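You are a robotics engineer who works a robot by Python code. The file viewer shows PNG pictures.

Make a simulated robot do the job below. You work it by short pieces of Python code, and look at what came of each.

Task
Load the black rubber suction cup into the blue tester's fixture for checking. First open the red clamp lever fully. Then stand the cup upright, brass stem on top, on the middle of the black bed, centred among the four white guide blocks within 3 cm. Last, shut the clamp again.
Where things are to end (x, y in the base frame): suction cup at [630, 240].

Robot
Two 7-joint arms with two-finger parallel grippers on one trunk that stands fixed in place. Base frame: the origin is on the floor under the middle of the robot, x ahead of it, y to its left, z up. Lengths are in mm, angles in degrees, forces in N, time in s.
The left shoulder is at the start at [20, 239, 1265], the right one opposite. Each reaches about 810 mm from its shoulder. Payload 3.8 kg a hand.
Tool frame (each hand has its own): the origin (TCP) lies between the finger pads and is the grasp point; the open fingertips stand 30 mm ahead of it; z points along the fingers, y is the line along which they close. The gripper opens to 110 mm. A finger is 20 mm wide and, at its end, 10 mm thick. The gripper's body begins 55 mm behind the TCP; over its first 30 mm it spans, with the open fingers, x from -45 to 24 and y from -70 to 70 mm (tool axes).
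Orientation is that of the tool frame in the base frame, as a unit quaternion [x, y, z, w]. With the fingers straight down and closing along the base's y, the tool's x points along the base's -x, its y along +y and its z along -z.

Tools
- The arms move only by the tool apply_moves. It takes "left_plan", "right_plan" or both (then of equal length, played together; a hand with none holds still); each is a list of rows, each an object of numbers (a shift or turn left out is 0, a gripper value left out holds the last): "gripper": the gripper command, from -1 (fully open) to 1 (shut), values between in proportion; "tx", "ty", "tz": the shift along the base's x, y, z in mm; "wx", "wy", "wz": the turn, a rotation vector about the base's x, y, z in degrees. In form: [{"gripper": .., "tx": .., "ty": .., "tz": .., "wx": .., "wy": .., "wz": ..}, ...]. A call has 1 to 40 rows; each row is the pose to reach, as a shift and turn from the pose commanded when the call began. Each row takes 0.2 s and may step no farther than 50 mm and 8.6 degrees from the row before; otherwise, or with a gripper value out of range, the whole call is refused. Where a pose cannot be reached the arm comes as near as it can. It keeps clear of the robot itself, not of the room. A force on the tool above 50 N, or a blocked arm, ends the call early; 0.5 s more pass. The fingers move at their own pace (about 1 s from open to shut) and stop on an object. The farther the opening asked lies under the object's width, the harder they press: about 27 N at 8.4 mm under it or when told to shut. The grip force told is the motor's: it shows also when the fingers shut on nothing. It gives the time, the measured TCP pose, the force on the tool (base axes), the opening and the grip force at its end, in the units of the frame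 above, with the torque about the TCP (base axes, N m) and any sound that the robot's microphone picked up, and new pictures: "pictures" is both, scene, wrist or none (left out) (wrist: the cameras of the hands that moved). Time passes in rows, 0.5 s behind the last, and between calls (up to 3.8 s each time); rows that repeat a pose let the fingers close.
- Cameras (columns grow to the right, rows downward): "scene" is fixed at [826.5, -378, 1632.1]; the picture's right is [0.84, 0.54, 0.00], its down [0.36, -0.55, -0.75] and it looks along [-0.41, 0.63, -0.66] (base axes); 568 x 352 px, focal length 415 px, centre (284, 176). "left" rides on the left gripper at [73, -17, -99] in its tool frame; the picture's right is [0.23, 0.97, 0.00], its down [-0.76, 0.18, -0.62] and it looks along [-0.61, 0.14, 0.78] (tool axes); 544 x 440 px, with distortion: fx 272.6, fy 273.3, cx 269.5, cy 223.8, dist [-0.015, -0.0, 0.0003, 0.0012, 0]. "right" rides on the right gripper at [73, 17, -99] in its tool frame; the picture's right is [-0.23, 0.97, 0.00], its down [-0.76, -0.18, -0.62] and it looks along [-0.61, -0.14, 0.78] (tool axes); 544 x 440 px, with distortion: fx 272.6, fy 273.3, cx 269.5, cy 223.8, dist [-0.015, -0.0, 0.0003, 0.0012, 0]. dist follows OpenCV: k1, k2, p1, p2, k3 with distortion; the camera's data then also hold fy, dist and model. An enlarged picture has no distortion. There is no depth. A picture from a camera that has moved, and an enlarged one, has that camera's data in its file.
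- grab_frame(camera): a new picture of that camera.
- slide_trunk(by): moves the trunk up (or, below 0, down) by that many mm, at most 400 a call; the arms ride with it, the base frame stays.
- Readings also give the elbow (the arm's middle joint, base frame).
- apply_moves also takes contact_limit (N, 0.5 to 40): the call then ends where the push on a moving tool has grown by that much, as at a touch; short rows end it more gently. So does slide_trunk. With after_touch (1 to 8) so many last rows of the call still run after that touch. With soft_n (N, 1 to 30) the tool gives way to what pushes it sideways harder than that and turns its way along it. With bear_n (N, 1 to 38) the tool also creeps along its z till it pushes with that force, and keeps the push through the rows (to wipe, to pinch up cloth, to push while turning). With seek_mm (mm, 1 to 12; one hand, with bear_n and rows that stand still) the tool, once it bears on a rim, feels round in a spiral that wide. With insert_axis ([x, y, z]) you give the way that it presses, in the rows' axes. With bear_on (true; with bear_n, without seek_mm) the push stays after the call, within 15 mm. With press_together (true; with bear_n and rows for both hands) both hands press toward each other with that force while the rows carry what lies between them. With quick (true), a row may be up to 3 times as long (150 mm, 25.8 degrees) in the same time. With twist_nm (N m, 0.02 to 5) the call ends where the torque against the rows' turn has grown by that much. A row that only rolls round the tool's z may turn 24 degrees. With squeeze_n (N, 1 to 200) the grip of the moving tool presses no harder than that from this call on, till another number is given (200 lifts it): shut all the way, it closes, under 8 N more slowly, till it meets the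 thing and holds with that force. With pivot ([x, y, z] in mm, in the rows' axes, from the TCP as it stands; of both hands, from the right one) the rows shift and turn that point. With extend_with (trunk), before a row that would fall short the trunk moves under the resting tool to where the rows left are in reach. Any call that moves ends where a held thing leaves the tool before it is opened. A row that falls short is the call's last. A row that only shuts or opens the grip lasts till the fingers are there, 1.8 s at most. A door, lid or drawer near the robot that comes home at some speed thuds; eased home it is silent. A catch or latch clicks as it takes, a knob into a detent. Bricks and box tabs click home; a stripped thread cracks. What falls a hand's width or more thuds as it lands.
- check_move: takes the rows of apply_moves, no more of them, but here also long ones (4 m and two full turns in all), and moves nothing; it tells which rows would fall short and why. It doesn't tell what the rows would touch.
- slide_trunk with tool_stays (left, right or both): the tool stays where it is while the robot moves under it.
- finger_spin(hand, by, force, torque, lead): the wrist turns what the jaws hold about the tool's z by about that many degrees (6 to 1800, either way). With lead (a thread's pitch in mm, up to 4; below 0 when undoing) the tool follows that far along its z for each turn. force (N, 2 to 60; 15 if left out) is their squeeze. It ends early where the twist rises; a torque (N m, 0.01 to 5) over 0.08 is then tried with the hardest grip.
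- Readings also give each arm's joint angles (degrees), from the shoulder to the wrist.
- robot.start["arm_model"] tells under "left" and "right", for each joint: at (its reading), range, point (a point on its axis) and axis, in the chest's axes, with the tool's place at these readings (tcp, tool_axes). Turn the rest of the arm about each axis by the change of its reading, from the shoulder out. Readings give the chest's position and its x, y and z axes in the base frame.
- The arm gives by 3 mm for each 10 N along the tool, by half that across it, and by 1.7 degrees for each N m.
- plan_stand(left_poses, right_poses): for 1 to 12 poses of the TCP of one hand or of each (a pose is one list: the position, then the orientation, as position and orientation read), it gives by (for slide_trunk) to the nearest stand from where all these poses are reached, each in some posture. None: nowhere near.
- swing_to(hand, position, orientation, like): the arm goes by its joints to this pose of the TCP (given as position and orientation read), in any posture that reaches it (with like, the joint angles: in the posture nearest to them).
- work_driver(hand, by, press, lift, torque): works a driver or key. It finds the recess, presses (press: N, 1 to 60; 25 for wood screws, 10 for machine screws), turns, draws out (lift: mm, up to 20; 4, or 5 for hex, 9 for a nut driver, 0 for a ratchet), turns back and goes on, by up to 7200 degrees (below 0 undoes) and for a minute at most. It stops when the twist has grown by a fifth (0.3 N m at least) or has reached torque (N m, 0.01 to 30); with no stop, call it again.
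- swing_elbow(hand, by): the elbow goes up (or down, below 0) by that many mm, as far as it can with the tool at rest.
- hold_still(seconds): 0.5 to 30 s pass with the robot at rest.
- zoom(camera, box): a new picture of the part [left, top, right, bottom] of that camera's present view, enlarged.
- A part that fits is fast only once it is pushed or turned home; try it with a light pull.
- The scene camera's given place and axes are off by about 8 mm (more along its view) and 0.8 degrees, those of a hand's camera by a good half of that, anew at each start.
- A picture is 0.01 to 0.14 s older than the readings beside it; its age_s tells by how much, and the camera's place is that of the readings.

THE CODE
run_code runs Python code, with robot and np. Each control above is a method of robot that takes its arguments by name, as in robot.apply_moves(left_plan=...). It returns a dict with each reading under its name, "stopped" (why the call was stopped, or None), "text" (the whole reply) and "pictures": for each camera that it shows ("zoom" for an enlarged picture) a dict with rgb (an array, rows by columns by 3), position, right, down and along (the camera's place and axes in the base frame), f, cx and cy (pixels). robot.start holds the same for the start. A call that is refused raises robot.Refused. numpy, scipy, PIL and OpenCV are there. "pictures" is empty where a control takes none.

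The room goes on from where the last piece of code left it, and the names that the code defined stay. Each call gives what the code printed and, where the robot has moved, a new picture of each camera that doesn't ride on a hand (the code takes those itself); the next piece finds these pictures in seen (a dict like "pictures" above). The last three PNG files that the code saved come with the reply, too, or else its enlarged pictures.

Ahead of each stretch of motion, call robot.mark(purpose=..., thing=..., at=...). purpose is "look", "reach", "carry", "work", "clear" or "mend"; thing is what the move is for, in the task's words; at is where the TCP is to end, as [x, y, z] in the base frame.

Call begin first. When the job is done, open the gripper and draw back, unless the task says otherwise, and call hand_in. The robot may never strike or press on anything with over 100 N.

Request:
begin()

```text
The code runs in /workdir/runs/start0.
time_s: 0.0
left_position: [367.3, 371.7, 1274.0]
left_orientation: [-0.001, 1.0, 0.0, 0.001]
left_contact_force: [1.3, 0.5, 0.3]
left_torque: [0.0, -0.01, 0.02]
left_finger_gap: 109.8
left_finger_force: 0.0
left_joint angles: [-15.5, 124.4, 29.6, 105.7, 124.6, -90.4, 29.6]
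left_elbow: [98.9, 496.1, 1445.5]
right_position: [355.8, -0.1, 1299.0]
right_orientation: [0.0, 1.0, 0.0, 0.0]
right_contact_force: [0.5, 0.6, 0.5]
right_torque: [-0.01, 0.01, 0.01]
right_finger_gap: 109.9
right_finger_force: 0.0
right_joint angles: [114.8, 12.9, -79.0, 93.0, -64.1, 104.1, -94.3]
right_elbow: [307.8, -280.5, 1401.7]
trunk travel left (down, up): [-361.0, 209.0]
chest position: [1.1, 0.3, 1263.8]
chest axes: [[1.0, 0.0, 0.0], [0.0, 1.0, 0.0], [0.0, 0.0, 1.0]]
at 0 s; pictures: scene
```

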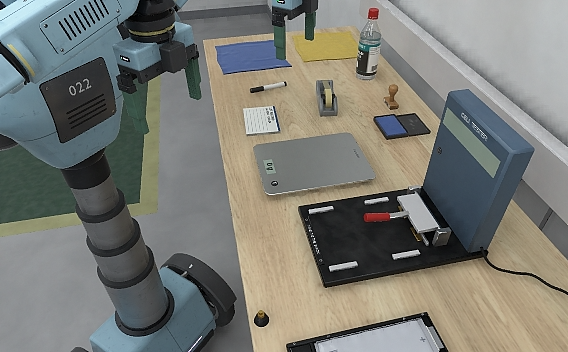

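```python
from PIL import Image
import json
print(robot.start.keys())
print(json.dumps(robot.start['arm_model']))
for k,v in robot.start['pictures']['scene'].items():
    if k!='rgb': print(k,v)
def save(p,name,s=1):
    im=Image.fromarray(np.asarray(p['rgb']).astype(np.uint8))
    if s!=1: im=im.resize((im.width*s,im.height*s),Image.LANCZOS)
    im.save(name)
z1=robot.zoom(camera='scene',box=[290,160,500,300])['pictures']['zoom']; save(z1,'z1.png')
print({k:v for k,v in z1.items() if k!='rgb'},z1['rgb'].shape)
l0=robot.grab_frame(camera='left')['pictures']['left']; save(l0,'l0.png')
r0=robot.grab_frame(camera='right')['pictures']['right']; save(r0,'r0.png')
print({k:v for k,v in l0.items() if k!='rgb'})
print({k:v for k,v in r0.items() if k!='rgb'})
```

```text
dict_keys(['stopped', 'text', 'time_s', 'left_position', 'left_orientation', 'left_contact_force', 'left_torque', 'left_finger_gap', 'left_finger_force', 'left_joint angles', 'left_elbow', 'right_position', 'right_orientation', 'right_contact_force', 'right_torque', 'right_finger_gap', 'right_finger_force', 'right_joint angles', 'right_elbow', 'trunk travel left (down, up)', 'chest position', 'chest axes', 'pictures', 'arm_model'])
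{"left": {"at": [-15.54, 124.4, 29.65, 105.73, 124.55, -90.37, 29.6], "range": [[-66.0, 170.0], [-23.0, 147.0], [-147.0, 147.0], [2.0, 144.0], [-164.0, 164.0], [-115.0, 115.0], [-172.0, 172.0]], "point": [[20.0, 169.8, 0.0], [20.0, 238.8, 0.0], [34.6, 318.6, 52.7], [96.8, 496.6, 180.2], [191.6, 470.9, 197.7], [367.7, 371.2, 199.1], [367.7, 371.2, 144.1]], "axis": [[0.0, -1.0, 0.0], [0.9635, 0.0, -0.2678], [-0.1513, -0.8251, -0.5444], [0.2845, 0.491, -0.8234], [-0.8702, 0.4927, -0.0068], [-0.4927, -0.8702, -0.0004], [-0.0005, -0.0002, 1.0]], "slides": [false, false, false, false, false, false, false], "tcp": [367.8, 371.2, 9.1], "tool_axes": [[-1.0, -0.0013, -0.0005], [-0.0013, 1.0, 0.0002], [0.0005, 0.0002, -1.0]]}, "right": {"at": [114.83, 12.91, -78.97, 92.99, -64.14, 104.09, -94.28], "range": [[-66.0, 170.0], [-23.0, 147.0], [-147.0, 147.0], [2.0, 144.0], [-164.0, 164.0], [-115.0, 115.0], [-172.0, 172.0]], "point": [[20.0, -169.8, 0.0], [20.0, -238.8, 0.0], [105.6, -260.4, 39.6], [308.7, -282.5, 139.8], [341.9, -195.6, 175.6], [356.6, 0.1, 224.9], [356.5, 0.2, 169.9]], "axis": [[0.0, -1.0, 0.0], [0.4199, 0.0, -0.9076], [0.8847, -0.2234, 0.4093], [-0.4509, -0.1866, 0.8729], [0.0723, 0.9671, 0.2441], [-0.9972, 0.0744, 0.0005], [-0.0005, 0.0007, -1.0]], "slides": [false, false, false, false, false, false, false], "tcp": [356.5, 0.3, 34.9], "tool_axes": [[-1.0, -0.0002, 0.0005], [-0.0002, 1.0, 0.0007], [-0.0005, 0.0007, -1.0]]}}
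position [ 826.5 -378.  1632.1]
right [0.8403 0.5421 0.    ]
down [ 0.3565 -0.5527 -0.7532]
along [-0.4083  0.633  -0.6577]
f 415.2
cx 284.0
cy 176.0
age_s 0.051
{'position': array([ 826.5, -378. , 1632.1]), 'right': array([0.8403, 0.5421, 0.    ]), 'down': array([ 0.3565, -0.5527, -0.7532]), 'along': array([-0.4083,  0.633 , -0.6577]), 'f': 1043.9, 'cx': 4.9, 'cy': 40.2, 'age_s': 0.051} (352, 568, 3)
{'position': array([ 295.8,  354.3, 1374.2]), 'right': array([-2.287e-01,  9.734e-01,  8.000e-04]), 'down': array([0.7613, 0.1784, 0.6232]), 'along': array([ 0.6066,  0.1431, -0.782 ]), 'f': 272.6, 'cx': 269.5, 'cy': 223.8, 'fy': 273.3, 'dist': array([-0.015 , -0.    ,  0.0003,  0.0012,  0.    ]), 'model': 'radial', 'age_s': 0.043}
{'position': array([ 283. ,   16.7, 1398.6]), 'right': array([ 2.264e-01,  9.740e-01, -4.000e-04]), 'down': array([ 0.7624, -0.1769,  0.6224]), 'along': array([ 0.6062, -0.1412, -0.7826]), 'f': 272.6, 'cx': 269.5, 'cy': 223.8, 'fy': 273.3, 'dist': array([-0.015 , -0.    ,  0.0003,  0.0012,  0.    ]), 'model': 'radial', 'age_s': 0.034}
at 0 s; pictures: z1.png, l0.png, r0.png
```

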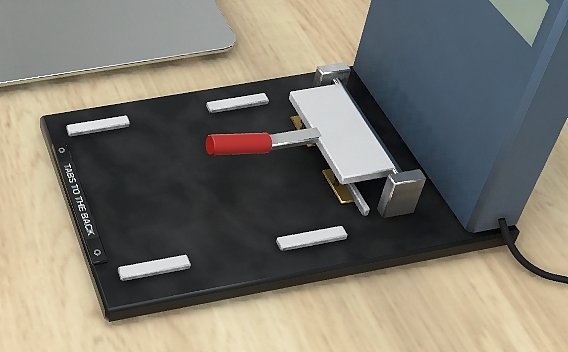

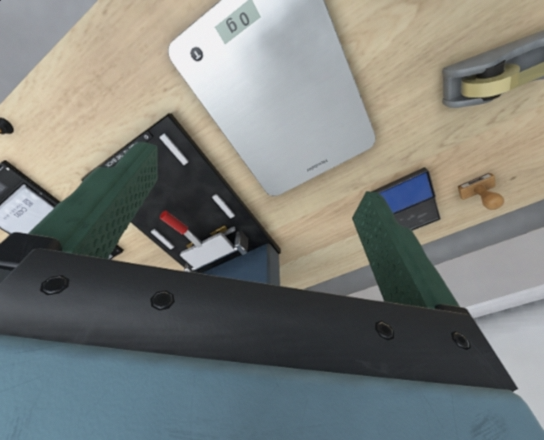

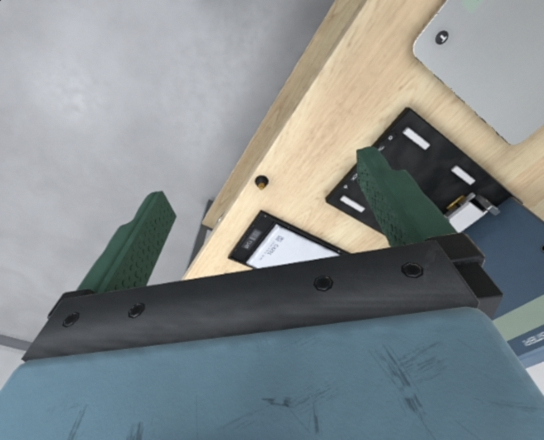

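```python
def zoom(cam,box,name,s=2):
    p=robot.zoom(camera=cam,box=box)['pictures']['zoom']; save(p,name,s); p['s']=s
    print(name,p['rgb'].shape,p['f'],p['cx'],p['cy'])
    return p
zs=zoom('scene',[350,175,465,265],'zs.png')
zl=zoom('left',[130,160,280,280],'zl.png')
zr=zoom('right',[320,90,520,250],'zr.png')
```

```text
zs.png (352, 568, 3) 1623.9 -199.0 3.9
zl.png (442, 544, 3) 982.3 506.1 234.5
zr.png (442, 544, 3) 729.1 -135.2 366.7
at 0 s; pictures: zs.png, zl.png, zr.png
```

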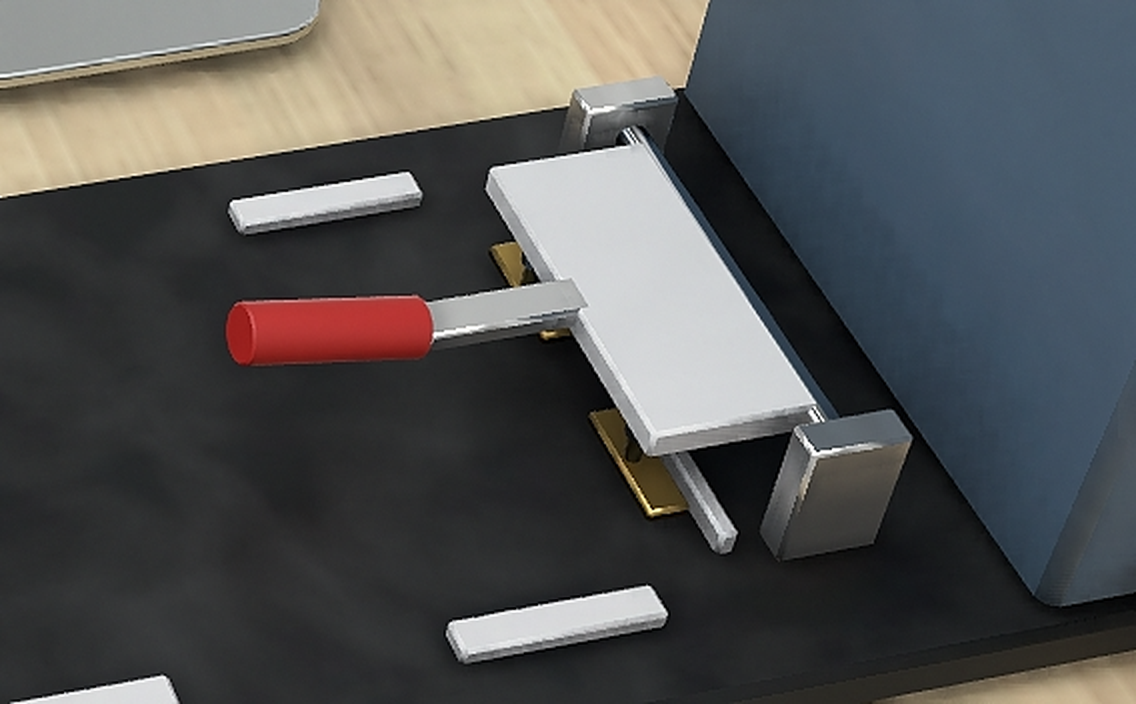

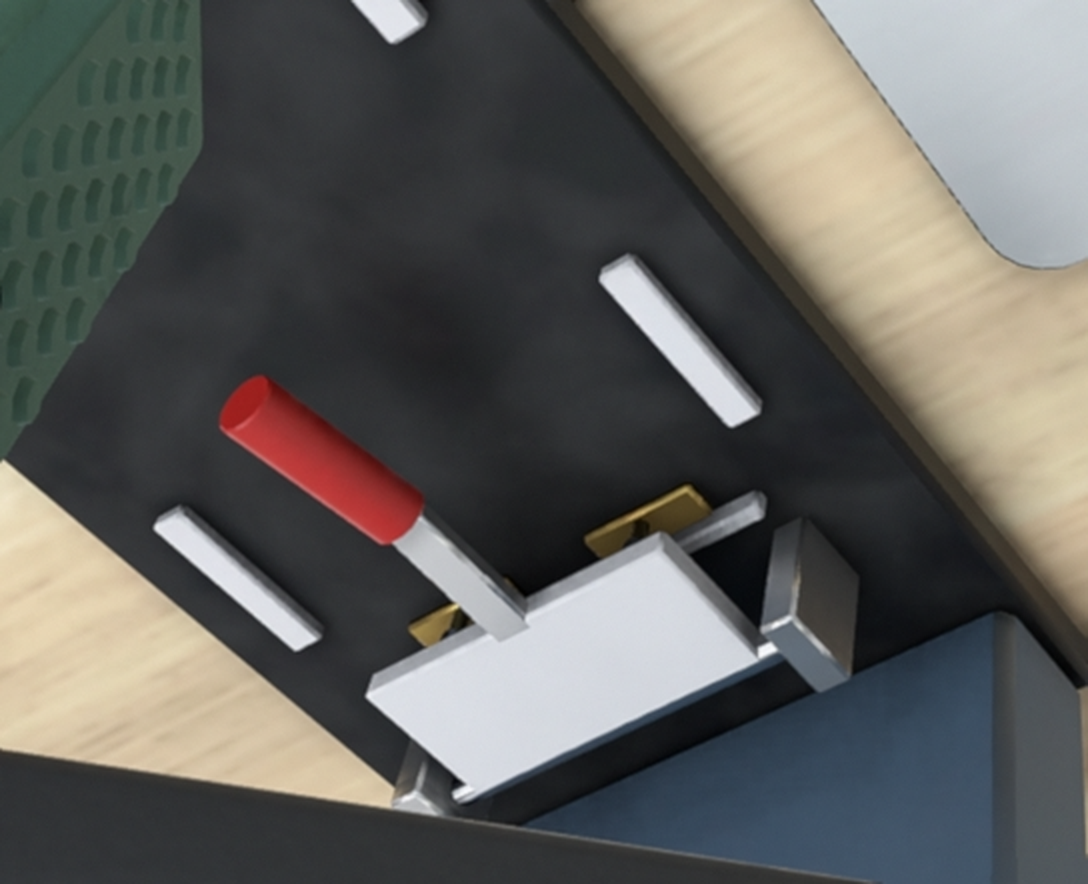

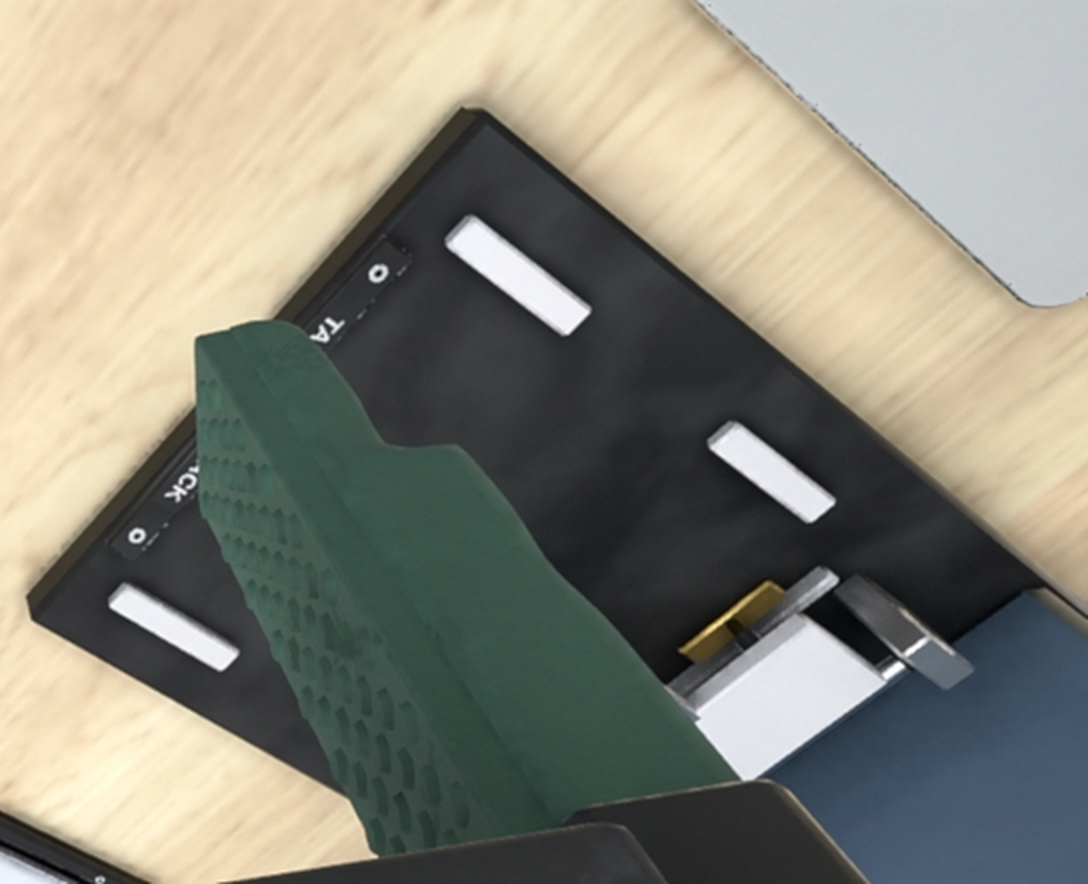

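```python
cs=zoom('scene',[215,290,310,349],'cs.png')
cr=zoom('right',[222,150,302,215],'cr.png')
bs=zoom('scene',[290,170,500,300],'bs.png')
```

```text
cs.png (352, 568, 3) 2477.1 412.3 -680.1
cr.png (442, 544, 3) 1851.2 323.1 500.9
bs.png (352, 568, 3) 1123.0 -16.2 16.4
at 0 s; pictures: cs.png, cr.png, bs.png
```

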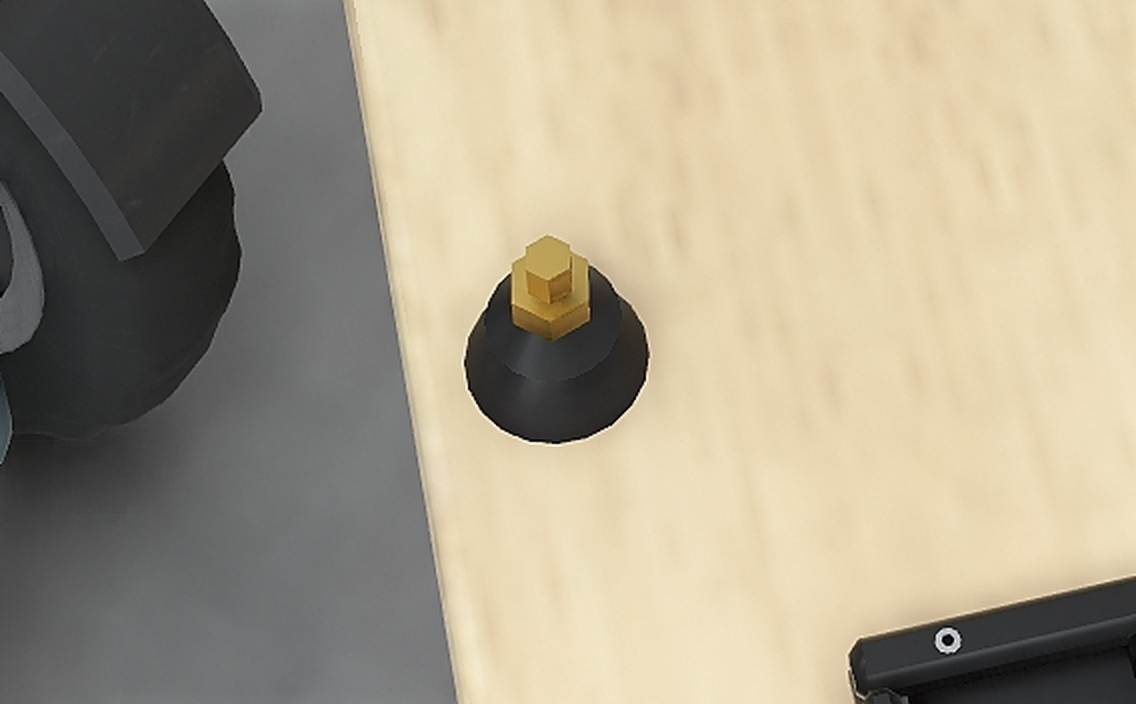

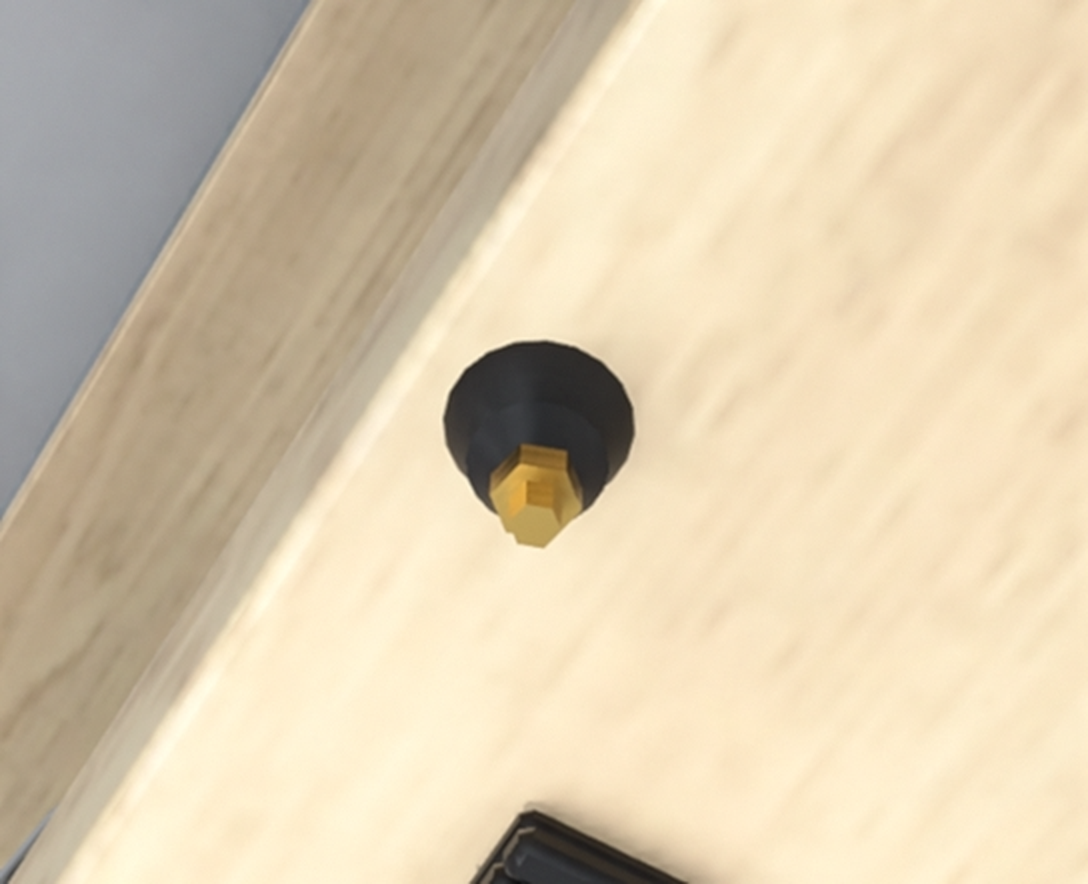

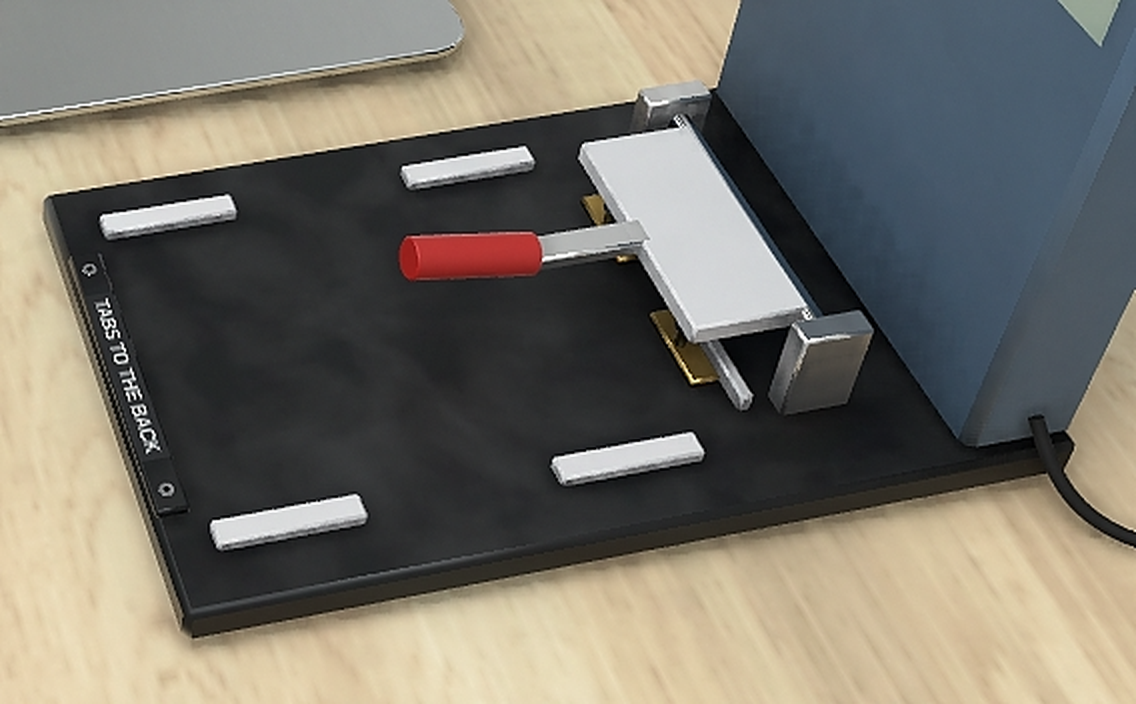

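```python
from scipy.spatial.transform import Rotation as Rot
from scipy.optimize import least_squares
np.set_printoptions(precision=1,suppress=True)
def ray(p,u,v):
    s=p.get('s',1); u=(u+0.5)/s-0.5; v=(v+0.5)/s-0.5
    d=np.array(p['along'])+(u-p['cx'])/p['f']*np.array(p['right'])+(v-p['cy'])/p.get('fy',p['f'])*np.array(p['down'])
    return np.array(p['position'],float),d/np.linalg.norm(d)
def tri(obs):
    A=np.zeros((3,3));b=np.zeros(3);rs=[ray(*o) for o in obs]
    for o,d in rs:
        M=np.eye(3)-np.outer(d,d);A+=M;b+=M@o
    X=np.linalg.solve(A,b)
    return X,np.array([np.linalg.norm(np.cross(X-o,d)) for o,d in rs])
def onz(p,u,v,z):
    o,d=ray(p,u,v);return o+d*(z-o[2])/d[2]
def proj(p,X):
    s=p.get('s',1);d=np.array(X)-p['position'];w=d@p['along']
    return np.array([(p['cx']+p['f']*(d@p['right'])/w+.5)*s-.5,(p['cy']+p.get('fy',p['f'])*(d@p['down'])/w+.5)*s-.5])
O={'gBL':[(zs,325,198),(zl,680,342),(zr,771,474)],
'gBR':[(zs,557,617),(zl,235,581)],
'gFL':[(bs,168,213),(zr,518,277)],
'gFR':[(bs,289,516),(zr,173,629)],
'tip':[(zs,240,333),(zl,245,402)],
'rbase':[(zs,421,326),(zl,400,518)],
'pFL':[(zs,491,169),(zl,661,541),(zr,803,617)],
'pFR':[(zs,653,436),(zl,368,694)],
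'postL':[(zs,624,94),(zl,806,655),(zr,938,661)],
'hL':[(zs,632,137),(zl,768,652),(zr,893,668)],
'hR':[(zs,818,415),(zl,463,795)],
'barend':[(zs,579,293),(zl,513,634)],
'cuptop':[(cs,548,258),(cr,536,526)],
'cupbase':[(cs,556,358),(cr,539,425)],
'bedFL':[(bs,48,197),(zr,481,112)],
'bedFR':[(bs,190,612),(zr,32,615)],
}
for k,o in O.items(): print(k,*tri(o))
```

```text
gBL [623.2 336.6 924.7] [9.2 1.5 8.1]
gBR [740.2 219.7 932.2] [5.8 5.8]
gFL [525.2 238.4 925.6] [8.5 8.5]
gFR [642.2 119.8 928.4] [9.1 9.1]
tip [636.5 234.5 971. ] [4.6 4.6]
rbase [675.7 272.8 961.6] [4.8 4.8]
pFL [668.9 341.2 955.8] [10.2  1.   9.3]
pFR [744.9 266.5 963.7] [4.6 4.6]
postL [693.4 386.9 964.5] [8.3 0.2 8.4]
hL [700.3 376.8 958.1] [8.6 0.8 8.9]
hR [780.7 296.5 965.5] [4.3 4.3]
barend [709.5 306.4 964.6] [4.4 4.4]
cuptop [559.8 -57.3 930.8] [7.7 7.7]
cupbase [559.9 -57.4 901.2] [7.9 7.9]
bedFL [471.1 226.  916.4] [9. 9.]
bedFR [628.4  67.2 920.5] [8.9 8.9]
at 0 s; pictures: none, as the robot has not moved
```

```python
s2=zoom('scene',[240,75,440,200],'s2.png')
l2=zoom('left',[150,0,520,260],'l2.png')
r2=zoom('right',[390,0,544,160],'r2.png')
```

```text
s2.png (352, 568, 3) 1169.2 126.3 284.4
l2.png (442, 544, 3) 393.1 175.3 331.7
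r2.png (442, 544, 3) 729.0 -214.0 612.2
at 0 s; pictures: s2.png, l2.png, r2.png
```

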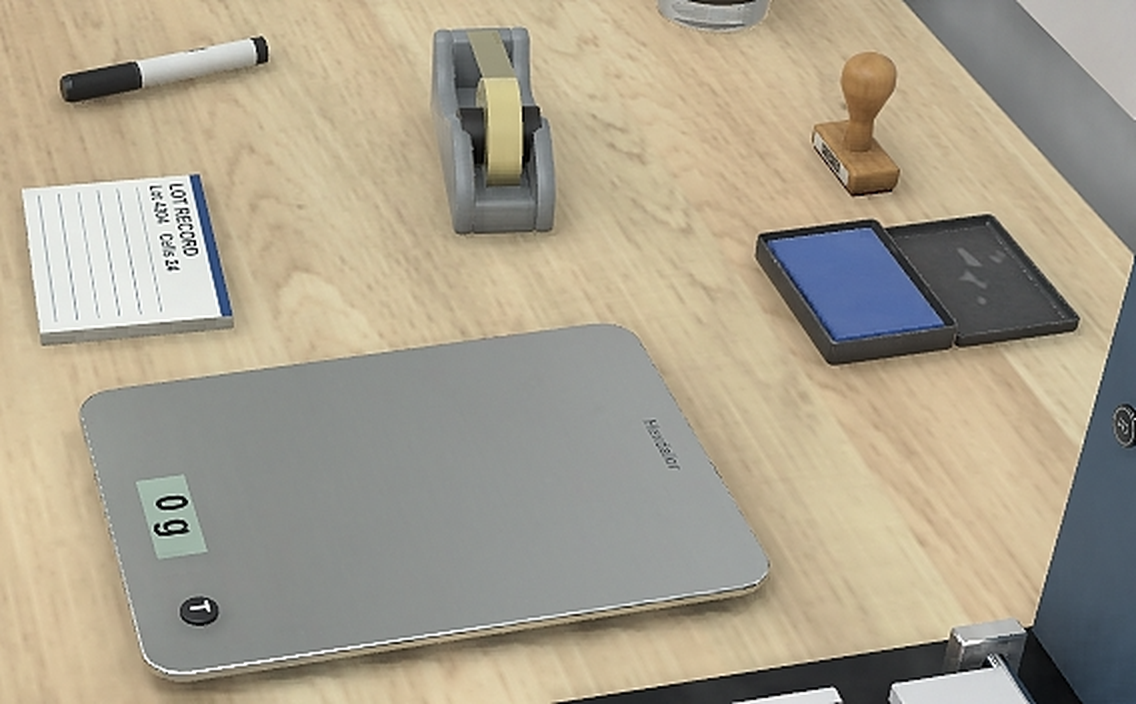

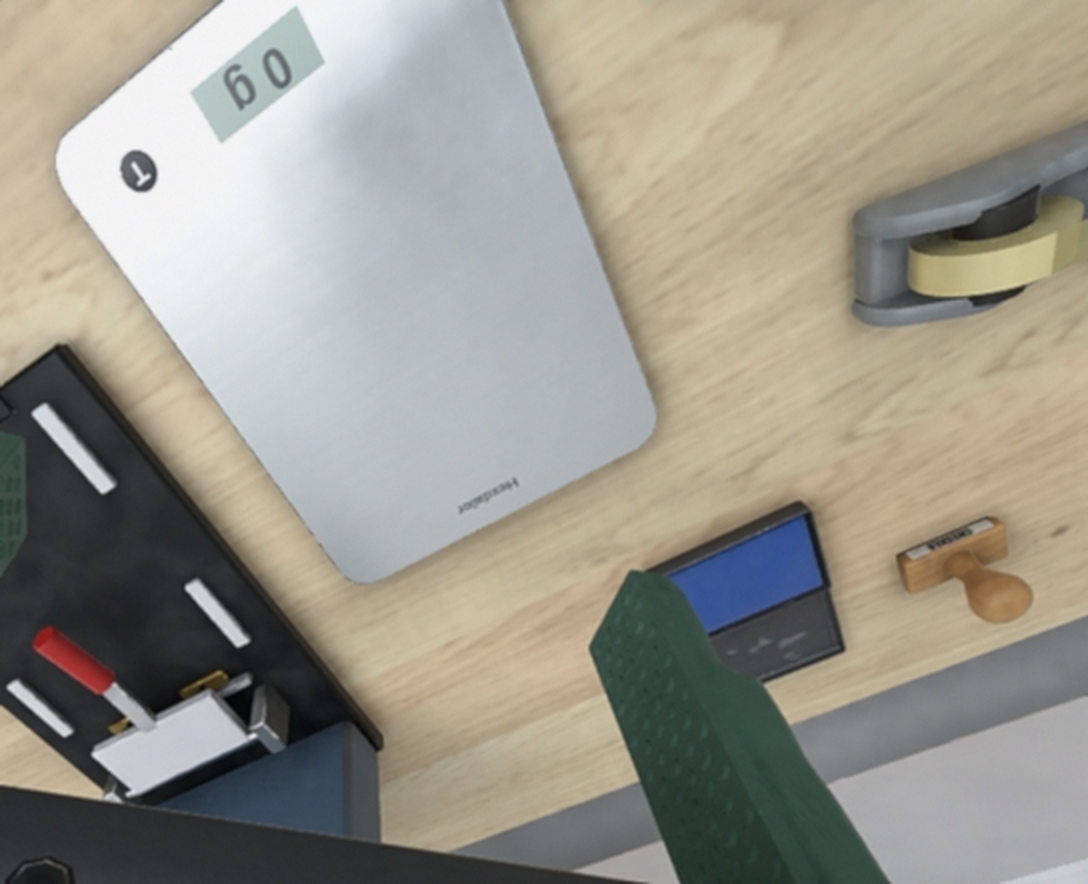

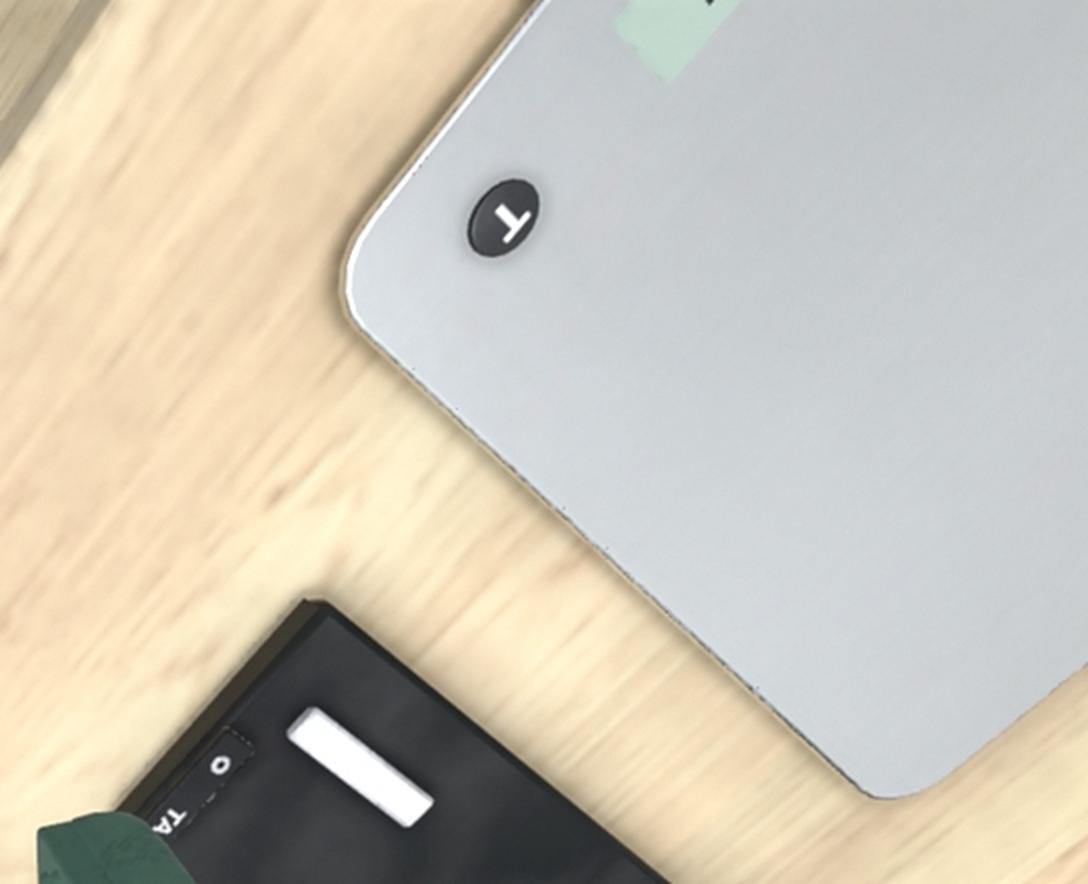

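```python
s3=zoom('scene',[330,80,568,270],'s3.png')
l3=zoom('left',[0,90,200,250],'l3.png')
r3=zoom('right',[420,180,544,380],'r3.png')
```

```text
s3.png (352, 568, 3) 769.2 41.9 177.9
l3.png (442, 544, 3) 718.8 727.4 365.7
r3.png (442, 544, 3) 593.3 -73.0 96.5
at 0 s; pictures: s3.png, l3.png, r3.png
```

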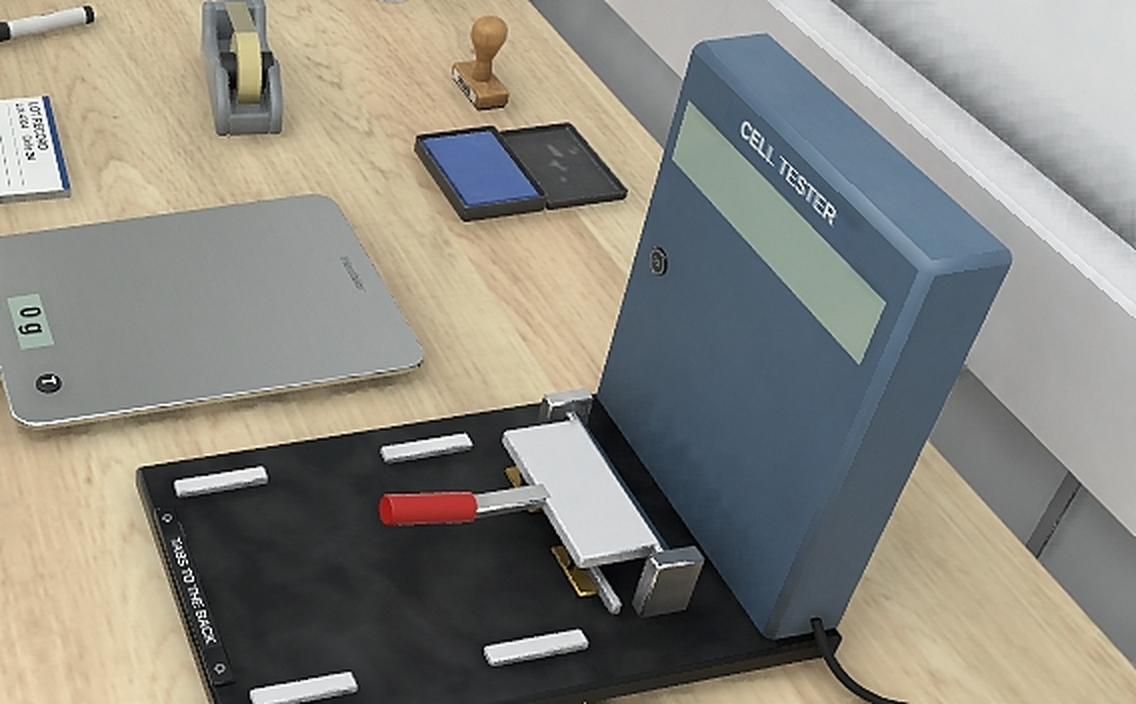

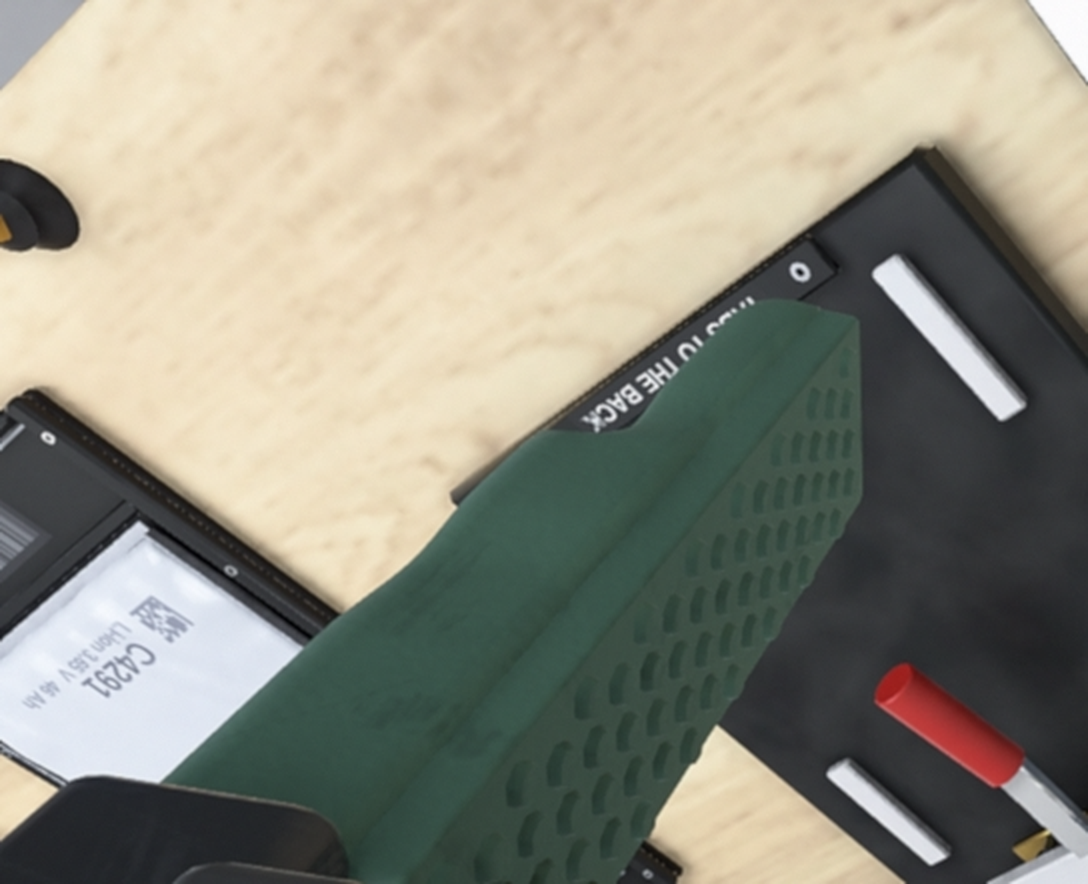

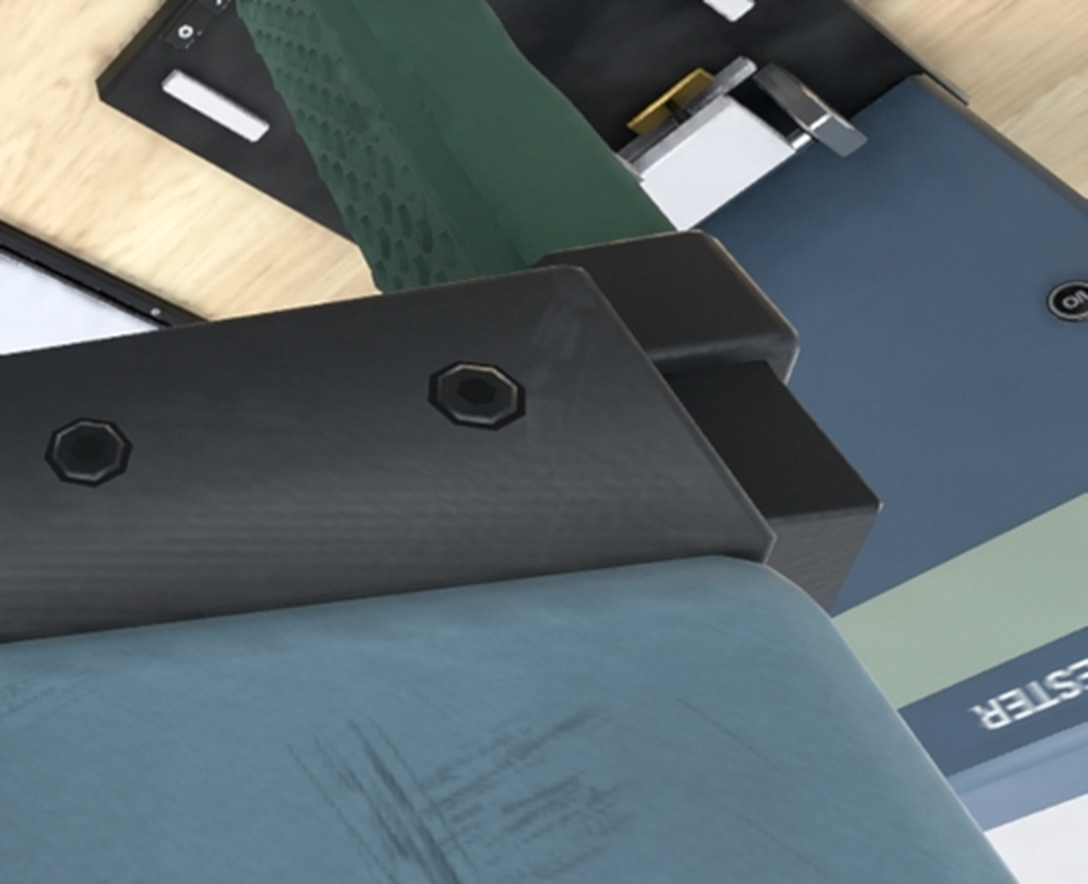

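```python
for p in (zs,cs,bs,s2,s3): p['cam']='scene'
for p in (zl,l2,l3): p['cam']='left'
for p in (zr,cr,r2,r3): p['cam']='right'
O['gFL'].append((l3,946,342))
O.update({'T':[(s2,199,608),(l2,139,172),(r2,507,218)],
'd1':[(s2,160,559),(l2,190,92),(r2,613,27)],
'd2':[(s2,208,552),(l2,221,142),(r2,667,84)],
'd3':[(s2,183,475),(l2,326,62)],
'd4':[(s2,136,481),(l2,298,6)],
'hex':[(s2,662,445),(l2,488,496)],
'stamp':[(s2,869,78),(l2,1001,596)],
'ink':[(s2,768,240),(l2,804,517)],
'ink2':[(s2,991,214),(l2,844,651)],
'scrL':[(bs,89,270),(l3,800,271),(zr,378,273)],
'scrR':[(bs,166,490),(zr,137,536)],
'tray':[(cs,947,640),(l3,48,438)],
'btn':[(s3,657,262),(r3,1075,301)],
})
cams=['scene','left','right']
def corr(p,x):
    i=cams.index(p['cam']);c=x[6*i:6*i+6]
    B=np.array([p['right'],p['down'],p['along']],float).T
    B2=B@Rot.from_rotvec(np.radians(c[3:])).as_matrix()
    q={k:v for k,v in p.items()};q['position']=np.array(p['position'])+B@c[:3]
    q['right'],q['down'],q['along']=B2.T
    return q
same=[['gBL','gBR','gFL','gFR'],['pFL','pFR'],['hL','hR'],['scrL','scrR'],['d1','d2','d3','d4','hex'],['bedFL','bedFR']]
def BA(O,verbose=True):
    keys=list(O)
    x0=np.r_[np.zeros(18),np.concatenate([tri(O[k])[0] for k in keys])]
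    sig=np.array([5,5,8,.5,.5,.5]+[2.7,2.7,4,.28,.28,.28]*2)
    def res(x):
        r=list(x[:18]/sig);P=dict(zip(keys,x[18:].reshape(-1,3)));cache={}
        for k in keys:
            for p,u,v in O[k]:
                if id(p) not in cache: cache[id(p)]=corr(p,x)
                r+=list((proj(cache[id(p)],P[k])-[u,v])/1.8)
        for g in same:
            z=np.array([P[k][2] for k in g]); r+=list((z-z.mean())/0.4)
        return np.array(r)
    s=least_squares(res,x0,loss='soft_l1',f_scale=2)
    P=dict(zip(keys,s.x[18:].reshape(-1,3)))
    C=np.linalg.inv(s.jac.T@s.jac);sd=np.sqrt(np.diag(C))[18:].reshape(-1,3)
    if verbose:
        print(np.round(s.x[:18].reshape(3,6),2).tolist(),s.cost)
        for k,e in zip(keys,sd): print(k,P[k],e,[np.round(np.linalg.norm(proj(corr(p,s.x),P[k])-[u,v]),1).item() for p,u,v in O[k]])
    return s.x[:18],P
X,P=BA(O)
print('centre',np.mean([P[k] for k in same[0]],0))
```

```text
[[-2.96, 6.45, -2.58, 0.42, -0.39, 0.48], [-1.45, -0.49, 2.39, 0.07, 0.26, -0.06], [2.98, 0.39, -7.0, 0.01, 0.36, 0.26]] 26.150402915016087
gBL [617.5 337.4 929.4] [3.7 3.  4.7] [0.8, 2.5, 1.7]
gBR [735.2 218.9 929.5] [4.3 2.9 4.7] [2.1, 2.4]
gFL [519.7 239.1 929.6] [3.1 2.6 4.7] [0.9, 1.5, 1.5]
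gFR [637.3 121.2 929.7] [3.7 2.7 4.7] [2.0, 1.7]
tip [631.5 233.6 969.5] [3.6 2.7 4.5] [0.8, 0.7]
rbase [670.5 271.9 960. ] [3.9 2.8 4.6] [0.5, 0.4]
pFL [663.1 342.1 960.1] [3.9 3.  4.6] [3.9, 2.7, 3.8]
pFR [739.9 265.9 960.6] [4.3 2.9 4.6] [0.9, 1.4]
postL [687.5 387.5 968.5] [4.1 3.2 4.5] [1.9, 0.7, 1.2]
hL [694.5 377.4 962.3] [4.1 3.2 4.6] [1.6, 1.4, 2.5]
hR [775.5 295.8 962.5] [4.5 3.1 4.6] [0.9, 1.4]
barend [704.1 305.5 962.7] [4.1 3.  4.6] [0.4, 0.4]
cuptop [555.4 -56.7 931.1] [3.3 3.2 4.6] [0.6, 0.5]
cupbase [555.2 -56.7 901.5] [3.3 3.2 4.8] [0.6, 0.5]
bedFL [465.  226.4 921.1] [3.  2.7 4.8] [3.1, 2.1]
bedFR [623.7  68.5 921.3] [3.6 2.8 4.8] [1.8, 1.7]
T [370.1 265.7 922.4] [2.8 2.7 4.9] [0.8, 0.6, 0.1]
d1 [333.4 286.7 920.2] [2.8 2.7 4.9] [0.5, 1.4, 0.9]
d2 [349.2 303.2 920.1] [2.8 2.8 4.9] [1.1, 0.7, 0.4]
d3 [307.4 345.2 920.1] [2.9 3.  4.9] [0.9, 0.7]
d4 [291.  329.1 920.1] [2.9 2.9 4.9] [1.3, 0.9]
hex [494.9 490.2 920.1] [3.4 3.9 4.9] [0.7, 1.0]
stamp [467.5 812.3 963.4] [3.8 6.5 5.2] [0.5, 0.6]
ink [463.3 694.2 917.5] [3.6 5.5 5.4] [0.6, 0.7]
ink2 [556.9 791.7 912.9] [4.1 6.3 5.5] [0.6, 0.8]
scrL [507.4 193.5 928.4] [3.1 2.6 4.7] [1.3, 0.4, 0.5]
scrR [591.4 109.  928.5] [3.5 2.7 4.7] [0.9, 1.0]
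tray [636.3 -68.8 914.1] [3.7 3.3 5. ] [0.1, 0.2]
btn [ 711.1  424.1 1062.9] [4.3 3.5 4.2] [2.1, 1.0]
centre [627.4 229.2 929.6]
at 0 s; pictures: none, as the robot has not moved
```

```python
H=(P['hL']+P['hR'])/2
a=P['gBL']+P['gBR']-P['gFL']-P['gFR'];a[2]=0;U=a/np.linalg.norm(a);V=np.array([-U[1],U[0],0]);Z=np.array([0,0,1.])
print(np.degrees(np.arctan2(U[1],U[0])))
def loc(p): d=np.array(p)-H; return np.array([d@U,d@V,p[2]])
for k in P: print(k,loc(P[k]))
c=corr(s3,X)
b=onz(c,768,638,921);print('tower base R',loc(b))
print('tower base L',loc(onz(corr(zl,X),998,613,921)))
def onplane(p,u,v,X0,n):
    o,d=ray(p,u,v);return o+d*((X0-o)@n)/(d@n)
print('top R',loc(onplane(c,928,268,b,V)), loc(onplane(c,1010,255,b,V)))
print('top L',loc(onplane(c,694,45,H+V*(-loc(b)[1]),V)))
c=corr(cs,X);d=(P['cupbase']-c['position'])@c['along'];print('mm/px',d/c['f']/2*100)
for w in (185,138,80,46): print(w*d/c['f']/2)
c=corr(zs,X);d=(P['tip']-c['position'])@c['along'];print('handle dia',64*d/c['f']/2)
n=np.array(cs['along']).copy();n[2]=0
for uv in [(553,322),(551,302),(550,282),(548,258)]: print(onplane(corr(cs,X),*uv,P['cupbase'],n))
g=zoom('scene',[90,0,330,150],'g.png')
c2=zoom('scene',[245,303,280,333],'c2.png')
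```

```text
45.03747914326957
gBL [-82.4  83.7 929.4]
gBR [-83.1 -83.3 929.5]
gFL [-221.1   83.5  929.6]
gFR [-221.4  -83.1  929.7]
tip [-146.     0.5  969.5]
rbase [-91.4  -0.1 960. ]
pFL [-46.9  54.8 960.1]
pFR [-46.6 -53.4 960.6]
postL [  2.5  69.5 968.5]
hL [  0.2  57.5 962.3]
hR [ -0.2 -57.5 962.5]
barend [-43.8  -0.2 962.7]
cuptop [-405.2 -150.9  931.1]
cupbase [-405.3 -150.8  901.5]
bedFL [-268.7  113.2  921.1]
bedFR [-268.3 -110.7  921.3]
T [-308.   208.1  922.4]
d1 [-319.   248.9  920.2]
d2 [-296.2  249.4  920.1]
d3 [-296.   308.6  920.1]
d4 [-319.   308.8  920.1]
hex [-60.9 278.4 920.1]
stamp [147.6 525.4 963.4]
ink [ 61.1 445.  917.5]
ink2 [196.2 447.5 912.9]
scrL [-262.    59.9  928.4]
scrR [-262.4  -59.2  928.5]
tray [-356.6 -216.7  914.1]
btn [  45.1   78.7 1062.9]
tower base R [  54.3 -102.   921. ]
tower base L [ 54.8 101.1 921. ]
top R [  53.3 -102.  1190.1] [  96.3 -102.  1190.4]
top L [  45.8  102.  1196.2]
mm/px 16.05777518642986
29.70688409489524
22.159729757273208
12.84622014914389
7.386576585757736
handle dia 17.80121911893089
[555.2 -56.7 912.3]
[555.2 -56.8 918.2]
[555.3 -56.7 924.1]
[555.3 -56.7 931. ]
g.png (352, 568, 3) 974.3 457.7 413.0
c2.png (352, 568, 3) 4871.7 536.3 -1490.1
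at 0 s; pictures: g.png, c2.png
```

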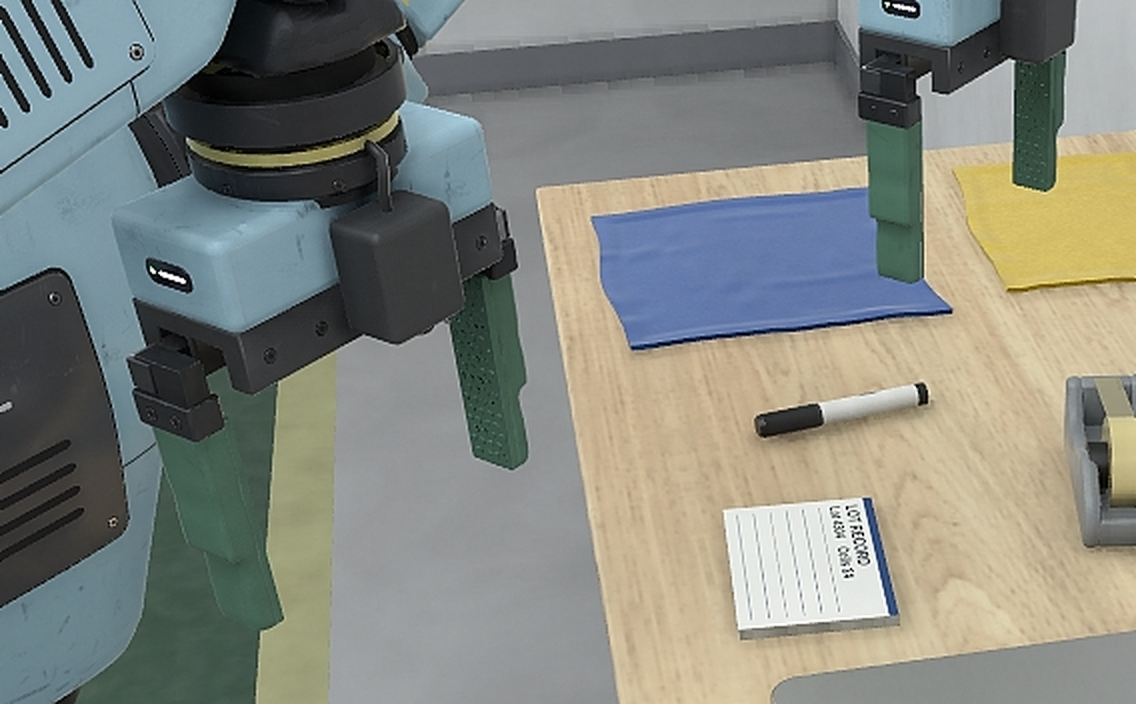

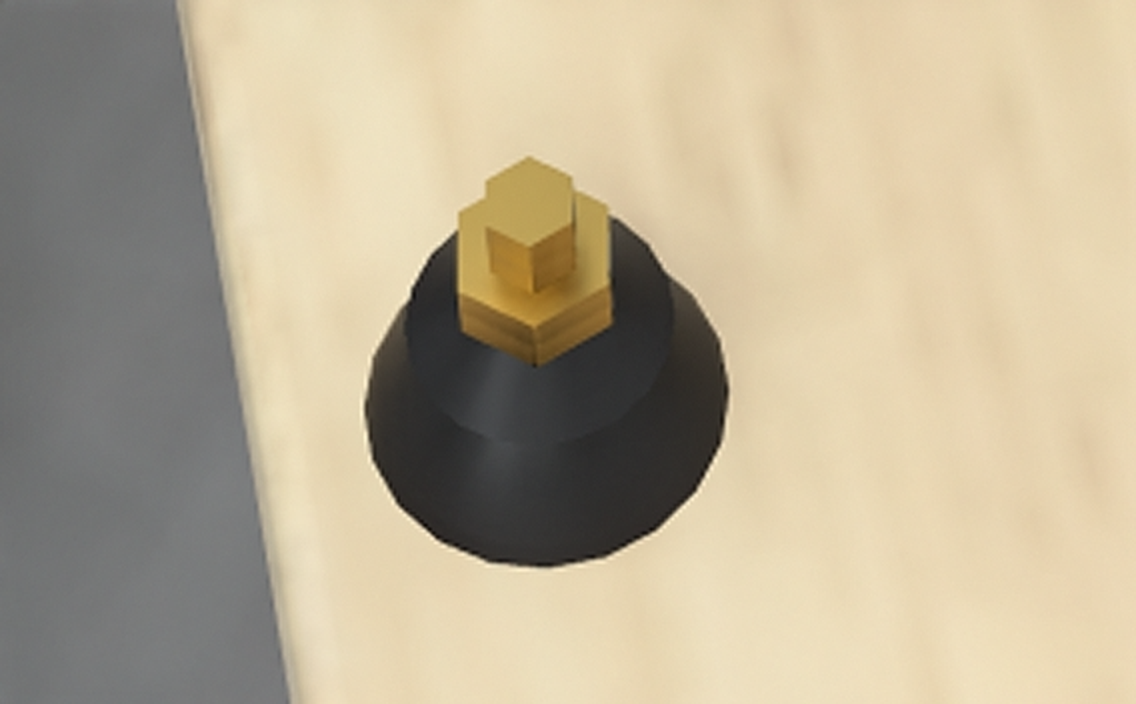

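```python
def ori(head,pitch):
    h,p=np.radians([head,pitch])
    z=np.array([np.cos(h)*np.cos(p),np.sin(h)*np.cos(p),-np.sin(p)]);y=np.array([-np.sin(h),np.cos(h),0])
    return Rot.from_matrix(np.array([np.cross(y,z),y,z]).T)
last=robot.start
def cur(): return np.array(last['left_position'],float),Rot.from_quat(last['left_orientation'])
def rows(poses,base=None):
    p0,R0=base or cur();out=[]
    for q in poses:
        t=q[0]-p0;w=np.degrees((q[1]*R0.inv()).as_rotvec())
        r=dict(tx=t[0],ty=t[1],tz=t[2],wx=w[0],wy=w[1],wz=w[2])
        if len(q)>2 and q[2] is not None: r['gripper']=q[2]
        out.append({k:float(v) for k,v in r.items()})
    return out
def gap(mm): return 1-2*mm/110
H0=np.array([H[0],H[1],958.5])
def lever_pose(phi,pitch,r=136,h=9.5,ahead=14,back=0):
    f=np.radians(phi);e=-U*np.cos(f)+Z*np.sin(f);n=U*np.sin(f)+Z*np.cos(f)
    R=ori(45,pitch);return H0+r*e+h*n-R.apply([0,0,ahead+back]),R
seq=[lever_pose(0,50,back=70),lever_pose(0,50)]+[lever_pose(f,50-f*0.2) for f in range(10,101,10)]
seq+=[lever_pose(90,32,back=80),(np.array([545,-57,1010.]),ori(5,72)),(np.array([547,-57,947.]),ori(5,72)),(np.array([545,-57,1010.]),ori(5,72)),(np.array([622,237,1010.]),ori(5,72)),(np.array([622,237,968.]),ori(5,72))]
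print(robot.check_move(left_plan=rows(seq))['text'])
sel=[seq[i] for i in (1,5,8,10,11,14,17)]
print(robot.plan_stand(left_poses=[list(map(float,p))+list(map(float,R.as_quat())) for p,R in sel])['text'])
```

```text
left hand would fall short: row 1, 2, 3, 4, 5, 6, 7, 8, 9, 10, 11, 12, 13, 14, 15, 16, 17, 18 (row 1: joint 1, 2 at its end (1 is at the shoulder); short by 95.0 mm and 14.0 degrees; another posture of the arm reaches the last pose; with extend_with the robot looks for a place from which the rows are in reach)
by: None
at 0 s; pictures: scene
```

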